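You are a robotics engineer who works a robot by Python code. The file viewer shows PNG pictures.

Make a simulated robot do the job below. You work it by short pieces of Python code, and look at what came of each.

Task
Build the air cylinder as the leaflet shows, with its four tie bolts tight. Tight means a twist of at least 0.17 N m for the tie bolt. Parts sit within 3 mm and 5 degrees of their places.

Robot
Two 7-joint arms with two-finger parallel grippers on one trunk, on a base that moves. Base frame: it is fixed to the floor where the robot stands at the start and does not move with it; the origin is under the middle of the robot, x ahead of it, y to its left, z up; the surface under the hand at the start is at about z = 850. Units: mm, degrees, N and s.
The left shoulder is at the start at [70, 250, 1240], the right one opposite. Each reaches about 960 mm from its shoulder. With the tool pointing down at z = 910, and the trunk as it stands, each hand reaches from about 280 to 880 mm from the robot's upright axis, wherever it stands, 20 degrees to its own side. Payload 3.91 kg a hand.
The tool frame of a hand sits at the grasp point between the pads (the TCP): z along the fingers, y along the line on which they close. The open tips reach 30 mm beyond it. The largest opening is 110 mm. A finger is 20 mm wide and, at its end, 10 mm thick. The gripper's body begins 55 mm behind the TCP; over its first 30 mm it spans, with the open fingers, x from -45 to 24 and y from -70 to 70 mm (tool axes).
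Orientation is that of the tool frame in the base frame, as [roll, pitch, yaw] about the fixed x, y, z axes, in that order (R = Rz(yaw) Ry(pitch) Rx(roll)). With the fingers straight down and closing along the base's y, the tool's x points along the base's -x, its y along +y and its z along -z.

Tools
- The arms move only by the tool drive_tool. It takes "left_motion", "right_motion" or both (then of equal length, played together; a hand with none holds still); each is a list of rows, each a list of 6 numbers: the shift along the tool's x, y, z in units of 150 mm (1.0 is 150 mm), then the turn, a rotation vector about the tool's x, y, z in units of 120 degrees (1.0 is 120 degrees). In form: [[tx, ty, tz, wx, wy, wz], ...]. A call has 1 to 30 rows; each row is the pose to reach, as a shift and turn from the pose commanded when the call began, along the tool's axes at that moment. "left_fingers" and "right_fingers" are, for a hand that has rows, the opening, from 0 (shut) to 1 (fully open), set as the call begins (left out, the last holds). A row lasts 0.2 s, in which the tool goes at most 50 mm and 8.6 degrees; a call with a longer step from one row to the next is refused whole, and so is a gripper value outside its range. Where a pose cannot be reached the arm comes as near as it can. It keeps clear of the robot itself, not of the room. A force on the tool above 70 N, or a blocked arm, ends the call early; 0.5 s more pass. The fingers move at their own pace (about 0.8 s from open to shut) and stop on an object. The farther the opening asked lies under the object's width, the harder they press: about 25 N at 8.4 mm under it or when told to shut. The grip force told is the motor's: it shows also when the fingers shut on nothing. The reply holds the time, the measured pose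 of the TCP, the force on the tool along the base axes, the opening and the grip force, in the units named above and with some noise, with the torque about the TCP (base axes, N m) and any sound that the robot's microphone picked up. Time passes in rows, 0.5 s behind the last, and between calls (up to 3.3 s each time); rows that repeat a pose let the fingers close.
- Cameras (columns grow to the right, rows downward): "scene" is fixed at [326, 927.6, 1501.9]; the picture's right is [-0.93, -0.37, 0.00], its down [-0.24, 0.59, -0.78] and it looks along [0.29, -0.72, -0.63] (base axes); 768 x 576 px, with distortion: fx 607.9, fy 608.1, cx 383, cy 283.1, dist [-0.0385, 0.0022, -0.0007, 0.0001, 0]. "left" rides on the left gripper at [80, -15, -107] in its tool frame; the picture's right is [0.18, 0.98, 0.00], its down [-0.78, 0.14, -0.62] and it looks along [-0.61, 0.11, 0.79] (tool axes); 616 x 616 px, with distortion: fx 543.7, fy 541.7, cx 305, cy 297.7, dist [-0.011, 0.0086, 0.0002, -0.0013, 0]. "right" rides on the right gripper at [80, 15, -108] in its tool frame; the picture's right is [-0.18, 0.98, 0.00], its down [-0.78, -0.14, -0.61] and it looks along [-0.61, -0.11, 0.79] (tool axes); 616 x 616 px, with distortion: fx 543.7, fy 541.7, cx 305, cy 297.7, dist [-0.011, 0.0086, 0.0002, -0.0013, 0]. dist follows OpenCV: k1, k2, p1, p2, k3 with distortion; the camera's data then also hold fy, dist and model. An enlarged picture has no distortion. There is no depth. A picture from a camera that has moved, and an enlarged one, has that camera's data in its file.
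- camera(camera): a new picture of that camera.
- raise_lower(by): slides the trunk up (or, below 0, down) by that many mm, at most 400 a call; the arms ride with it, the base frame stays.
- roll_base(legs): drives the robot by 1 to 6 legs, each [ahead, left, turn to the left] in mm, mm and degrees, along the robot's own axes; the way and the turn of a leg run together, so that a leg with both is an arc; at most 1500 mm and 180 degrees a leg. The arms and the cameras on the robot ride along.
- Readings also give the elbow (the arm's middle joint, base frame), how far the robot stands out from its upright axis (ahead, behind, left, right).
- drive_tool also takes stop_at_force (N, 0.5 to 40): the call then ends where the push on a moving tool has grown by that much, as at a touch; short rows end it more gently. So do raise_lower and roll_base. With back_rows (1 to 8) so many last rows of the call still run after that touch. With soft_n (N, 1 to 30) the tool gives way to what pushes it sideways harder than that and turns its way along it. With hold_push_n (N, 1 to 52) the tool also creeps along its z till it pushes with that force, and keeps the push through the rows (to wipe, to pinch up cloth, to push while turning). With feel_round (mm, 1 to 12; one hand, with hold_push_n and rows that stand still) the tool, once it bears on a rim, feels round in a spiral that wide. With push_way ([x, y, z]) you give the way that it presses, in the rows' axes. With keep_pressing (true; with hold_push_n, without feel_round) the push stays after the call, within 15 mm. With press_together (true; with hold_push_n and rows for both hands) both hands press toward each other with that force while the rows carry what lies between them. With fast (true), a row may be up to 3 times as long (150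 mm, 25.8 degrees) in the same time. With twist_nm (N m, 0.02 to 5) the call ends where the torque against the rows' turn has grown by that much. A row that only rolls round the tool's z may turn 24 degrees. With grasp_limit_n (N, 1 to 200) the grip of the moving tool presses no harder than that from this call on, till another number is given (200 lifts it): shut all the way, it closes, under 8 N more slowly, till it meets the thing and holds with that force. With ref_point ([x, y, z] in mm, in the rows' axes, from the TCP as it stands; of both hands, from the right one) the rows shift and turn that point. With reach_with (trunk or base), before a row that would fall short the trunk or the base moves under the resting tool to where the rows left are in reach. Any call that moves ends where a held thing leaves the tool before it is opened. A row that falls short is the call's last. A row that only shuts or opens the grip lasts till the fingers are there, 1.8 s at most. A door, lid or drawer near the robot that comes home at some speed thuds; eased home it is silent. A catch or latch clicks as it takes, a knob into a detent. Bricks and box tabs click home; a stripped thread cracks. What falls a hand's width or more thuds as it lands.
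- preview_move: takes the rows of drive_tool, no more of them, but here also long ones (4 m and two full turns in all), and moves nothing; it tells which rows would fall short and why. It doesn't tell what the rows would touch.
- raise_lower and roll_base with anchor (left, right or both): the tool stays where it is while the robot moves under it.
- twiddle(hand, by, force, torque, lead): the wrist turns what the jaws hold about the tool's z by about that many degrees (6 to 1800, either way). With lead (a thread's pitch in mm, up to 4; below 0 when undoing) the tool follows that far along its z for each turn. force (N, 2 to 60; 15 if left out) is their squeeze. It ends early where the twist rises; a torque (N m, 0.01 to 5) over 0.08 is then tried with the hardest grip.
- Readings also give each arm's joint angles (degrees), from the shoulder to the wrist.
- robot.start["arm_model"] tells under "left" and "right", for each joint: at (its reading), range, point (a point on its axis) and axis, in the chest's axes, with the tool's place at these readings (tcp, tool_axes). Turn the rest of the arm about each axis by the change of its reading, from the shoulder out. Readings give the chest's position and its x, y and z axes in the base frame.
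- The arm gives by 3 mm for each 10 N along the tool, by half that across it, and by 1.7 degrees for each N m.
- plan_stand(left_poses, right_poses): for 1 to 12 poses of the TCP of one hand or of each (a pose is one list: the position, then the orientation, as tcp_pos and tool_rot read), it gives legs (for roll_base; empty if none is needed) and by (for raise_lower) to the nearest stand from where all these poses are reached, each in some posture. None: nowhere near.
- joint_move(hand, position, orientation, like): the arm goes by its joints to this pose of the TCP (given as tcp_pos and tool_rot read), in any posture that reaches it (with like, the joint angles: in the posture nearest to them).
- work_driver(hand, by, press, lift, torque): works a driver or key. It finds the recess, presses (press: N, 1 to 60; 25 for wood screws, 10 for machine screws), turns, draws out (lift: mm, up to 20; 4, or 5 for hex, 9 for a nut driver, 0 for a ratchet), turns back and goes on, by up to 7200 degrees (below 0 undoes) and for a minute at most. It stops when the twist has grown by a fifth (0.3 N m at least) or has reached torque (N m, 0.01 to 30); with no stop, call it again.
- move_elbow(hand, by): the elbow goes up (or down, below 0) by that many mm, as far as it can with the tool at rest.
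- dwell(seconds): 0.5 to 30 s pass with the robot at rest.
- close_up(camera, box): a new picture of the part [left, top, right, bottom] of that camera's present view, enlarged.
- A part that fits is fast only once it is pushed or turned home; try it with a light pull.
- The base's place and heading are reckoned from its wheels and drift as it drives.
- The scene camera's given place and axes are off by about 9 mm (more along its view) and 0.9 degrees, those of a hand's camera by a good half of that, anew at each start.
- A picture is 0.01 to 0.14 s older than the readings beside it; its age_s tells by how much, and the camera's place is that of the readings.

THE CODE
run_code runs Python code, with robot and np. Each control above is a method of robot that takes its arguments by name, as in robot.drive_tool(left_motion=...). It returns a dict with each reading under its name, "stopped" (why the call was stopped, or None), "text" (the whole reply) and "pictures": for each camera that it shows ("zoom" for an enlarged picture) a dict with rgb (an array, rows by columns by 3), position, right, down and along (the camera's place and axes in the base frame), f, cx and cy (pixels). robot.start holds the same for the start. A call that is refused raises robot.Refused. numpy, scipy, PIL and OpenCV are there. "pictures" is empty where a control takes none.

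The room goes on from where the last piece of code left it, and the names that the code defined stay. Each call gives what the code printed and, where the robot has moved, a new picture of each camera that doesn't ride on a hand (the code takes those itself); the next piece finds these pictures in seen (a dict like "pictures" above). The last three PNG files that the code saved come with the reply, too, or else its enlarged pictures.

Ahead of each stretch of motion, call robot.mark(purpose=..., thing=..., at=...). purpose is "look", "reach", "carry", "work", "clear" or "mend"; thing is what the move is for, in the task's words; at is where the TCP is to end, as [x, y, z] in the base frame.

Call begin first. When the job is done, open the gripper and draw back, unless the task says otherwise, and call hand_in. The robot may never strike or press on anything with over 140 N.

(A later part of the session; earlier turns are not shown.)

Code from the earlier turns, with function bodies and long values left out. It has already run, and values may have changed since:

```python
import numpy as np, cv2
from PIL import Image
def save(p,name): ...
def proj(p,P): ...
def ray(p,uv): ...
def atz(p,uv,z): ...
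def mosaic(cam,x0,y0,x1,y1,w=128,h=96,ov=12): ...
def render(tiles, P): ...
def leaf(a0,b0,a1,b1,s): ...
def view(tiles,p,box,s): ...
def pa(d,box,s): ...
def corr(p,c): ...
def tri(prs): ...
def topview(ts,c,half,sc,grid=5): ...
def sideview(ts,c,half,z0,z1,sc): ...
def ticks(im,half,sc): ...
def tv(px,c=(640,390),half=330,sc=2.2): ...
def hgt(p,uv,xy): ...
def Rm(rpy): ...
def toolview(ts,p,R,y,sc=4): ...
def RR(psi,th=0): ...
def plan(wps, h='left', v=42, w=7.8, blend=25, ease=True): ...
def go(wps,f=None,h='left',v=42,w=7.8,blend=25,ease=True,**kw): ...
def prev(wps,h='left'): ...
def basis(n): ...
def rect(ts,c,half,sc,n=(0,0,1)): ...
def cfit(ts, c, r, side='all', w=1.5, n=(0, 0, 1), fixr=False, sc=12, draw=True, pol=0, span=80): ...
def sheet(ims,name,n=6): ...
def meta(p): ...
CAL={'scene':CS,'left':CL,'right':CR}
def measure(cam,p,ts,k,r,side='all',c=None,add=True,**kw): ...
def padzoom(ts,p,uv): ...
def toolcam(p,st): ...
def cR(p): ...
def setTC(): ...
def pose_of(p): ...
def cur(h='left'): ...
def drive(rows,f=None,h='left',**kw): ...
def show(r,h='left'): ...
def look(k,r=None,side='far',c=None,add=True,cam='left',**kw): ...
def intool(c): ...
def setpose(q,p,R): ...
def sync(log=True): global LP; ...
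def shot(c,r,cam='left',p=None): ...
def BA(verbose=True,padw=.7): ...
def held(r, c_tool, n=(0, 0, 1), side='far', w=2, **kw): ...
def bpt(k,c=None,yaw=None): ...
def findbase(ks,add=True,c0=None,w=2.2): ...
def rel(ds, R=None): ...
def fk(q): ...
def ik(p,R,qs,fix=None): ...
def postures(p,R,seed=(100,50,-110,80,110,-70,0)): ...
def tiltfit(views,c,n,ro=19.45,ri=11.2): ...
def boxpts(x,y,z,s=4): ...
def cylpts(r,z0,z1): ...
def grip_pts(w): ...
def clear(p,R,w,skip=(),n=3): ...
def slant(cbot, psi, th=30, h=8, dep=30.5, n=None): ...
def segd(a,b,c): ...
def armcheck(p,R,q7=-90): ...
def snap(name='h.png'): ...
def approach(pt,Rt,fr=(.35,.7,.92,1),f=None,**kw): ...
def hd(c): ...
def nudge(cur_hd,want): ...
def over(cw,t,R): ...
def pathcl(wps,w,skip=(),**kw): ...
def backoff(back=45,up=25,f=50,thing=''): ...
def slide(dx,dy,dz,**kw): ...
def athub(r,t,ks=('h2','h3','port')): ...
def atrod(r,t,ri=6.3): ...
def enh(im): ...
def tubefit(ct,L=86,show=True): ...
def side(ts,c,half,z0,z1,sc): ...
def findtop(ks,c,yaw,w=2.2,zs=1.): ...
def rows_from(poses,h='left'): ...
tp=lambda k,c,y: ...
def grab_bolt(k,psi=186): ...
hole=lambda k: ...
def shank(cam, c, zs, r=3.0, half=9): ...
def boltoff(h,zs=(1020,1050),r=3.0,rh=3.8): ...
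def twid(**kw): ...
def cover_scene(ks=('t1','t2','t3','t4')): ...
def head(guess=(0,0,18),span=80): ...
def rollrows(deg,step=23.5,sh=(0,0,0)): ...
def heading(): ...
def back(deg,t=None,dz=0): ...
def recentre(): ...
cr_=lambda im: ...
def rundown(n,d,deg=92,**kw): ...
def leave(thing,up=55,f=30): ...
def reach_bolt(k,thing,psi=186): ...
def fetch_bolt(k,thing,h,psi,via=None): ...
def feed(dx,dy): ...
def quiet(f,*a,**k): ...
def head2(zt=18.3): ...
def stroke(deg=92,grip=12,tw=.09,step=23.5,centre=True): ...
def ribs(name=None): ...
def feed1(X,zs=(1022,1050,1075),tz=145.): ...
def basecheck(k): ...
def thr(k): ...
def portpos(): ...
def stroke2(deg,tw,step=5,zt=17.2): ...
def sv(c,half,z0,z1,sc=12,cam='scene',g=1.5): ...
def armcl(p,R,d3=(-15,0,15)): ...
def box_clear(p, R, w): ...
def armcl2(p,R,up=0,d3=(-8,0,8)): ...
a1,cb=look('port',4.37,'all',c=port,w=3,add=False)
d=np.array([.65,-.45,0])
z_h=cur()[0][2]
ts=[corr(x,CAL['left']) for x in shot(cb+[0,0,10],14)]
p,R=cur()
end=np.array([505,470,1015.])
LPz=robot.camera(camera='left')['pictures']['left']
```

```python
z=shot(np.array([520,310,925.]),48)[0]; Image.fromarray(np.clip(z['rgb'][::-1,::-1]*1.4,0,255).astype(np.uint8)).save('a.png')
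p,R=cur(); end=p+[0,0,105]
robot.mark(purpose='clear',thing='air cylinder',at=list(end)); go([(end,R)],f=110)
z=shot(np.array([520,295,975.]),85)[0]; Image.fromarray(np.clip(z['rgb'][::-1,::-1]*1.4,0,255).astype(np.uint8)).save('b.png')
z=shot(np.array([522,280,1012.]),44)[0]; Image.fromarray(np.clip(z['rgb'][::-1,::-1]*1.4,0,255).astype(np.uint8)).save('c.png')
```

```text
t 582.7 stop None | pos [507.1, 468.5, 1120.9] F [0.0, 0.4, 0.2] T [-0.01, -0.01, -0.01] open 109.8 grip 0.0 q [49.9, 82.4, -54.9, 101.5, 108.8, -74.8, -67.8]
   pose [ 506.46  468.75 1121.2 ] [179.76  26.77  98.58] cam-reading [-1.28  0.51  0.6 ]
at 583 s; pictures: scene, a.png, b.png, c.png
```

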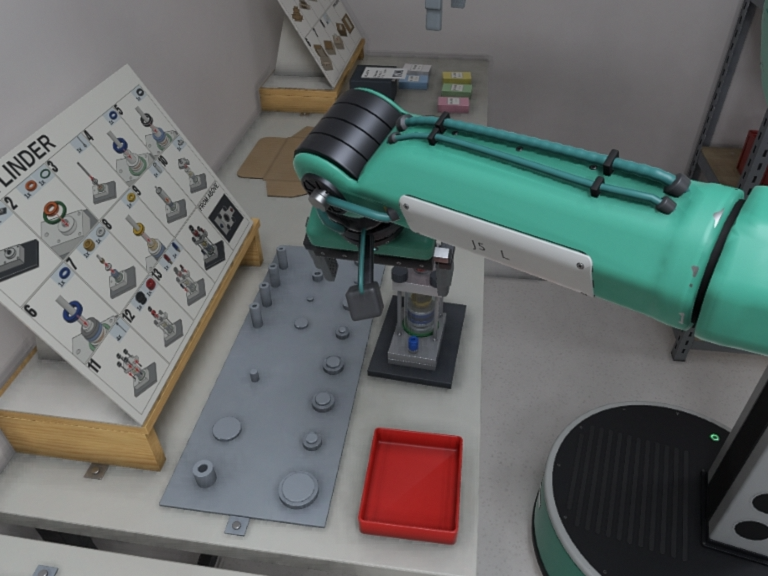

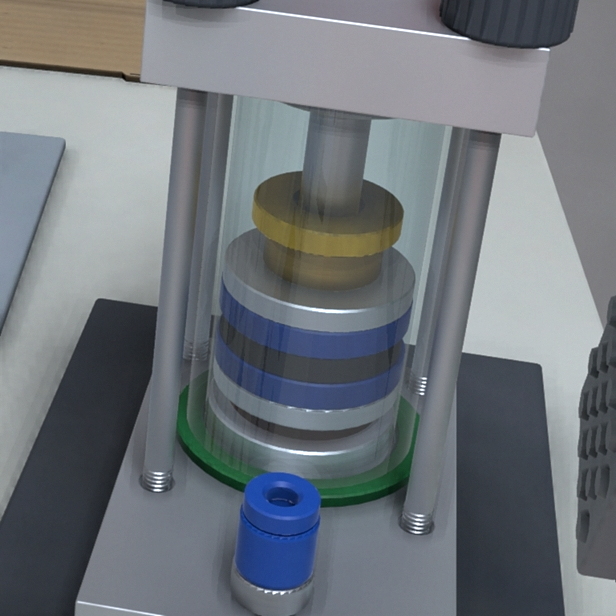

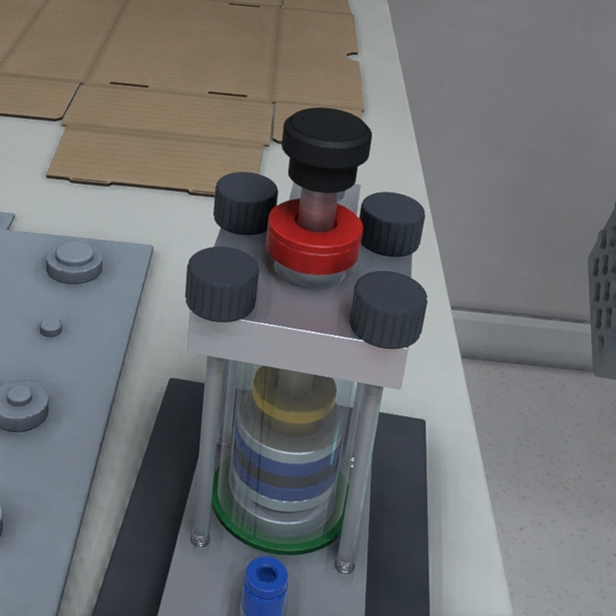

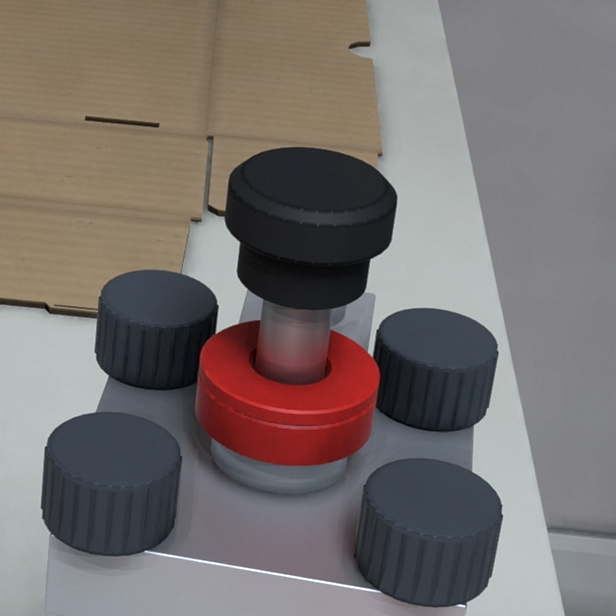

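```python
rp=robot.camera(camera='right')['pictures']['right']; save(rp,'a.png')
z=shot(np.array([527,240,1000.]),16)[0]; Image.fromarray(np.clip(z['rgb'][::-1,::-1]*1.6,0,255).astype(np.uint8)).save('b.png')
save(shot(np.array([520,310,920.]),60,'scene')[0],'c.png')
a,cp=look('bfit',6.6,'far',c=[512.47,346.33,907.7],w=2,add=False,cam='scene',span=88)
```

```text
scene bfit [512.63 346.79 907.7 ] r 6.70 inl 0.91
at 583 s; pictures: a.png, b.png, c.png
```

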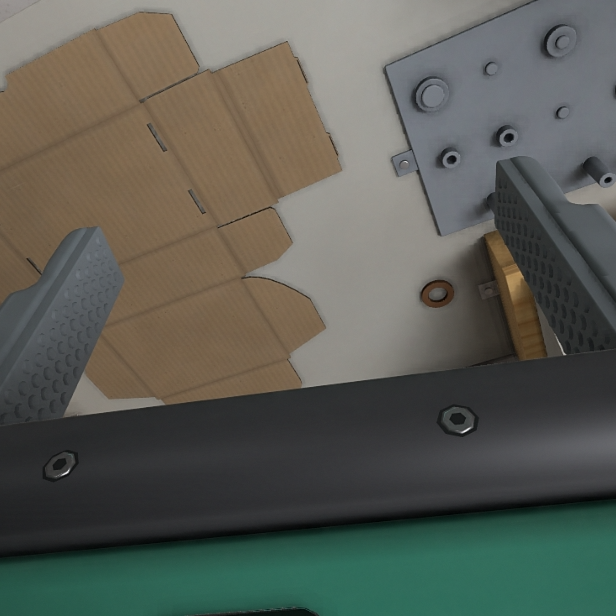

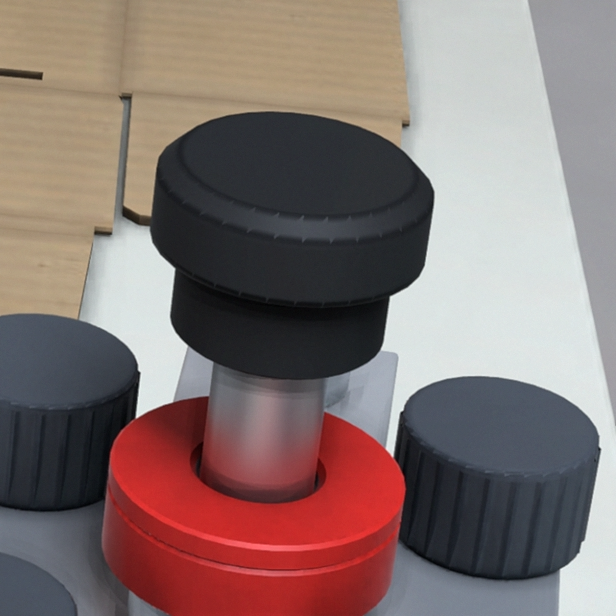

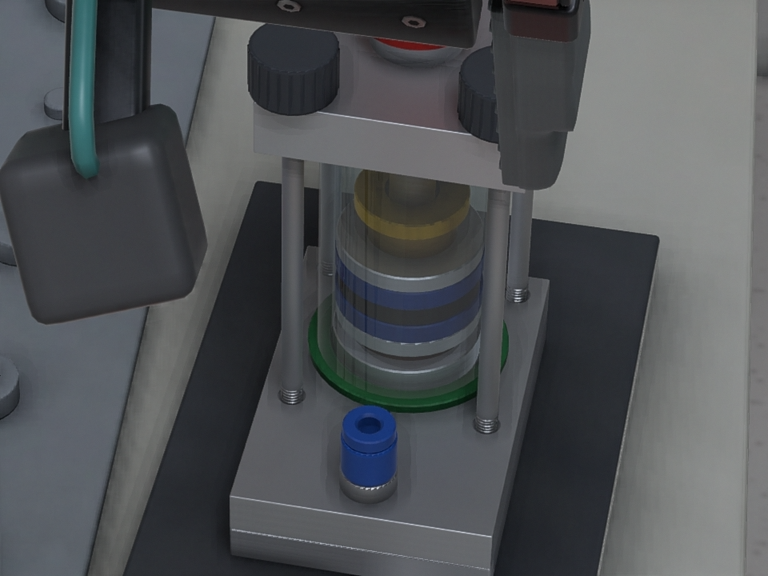

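Request:
hand_in()

```text
Handed in.
```

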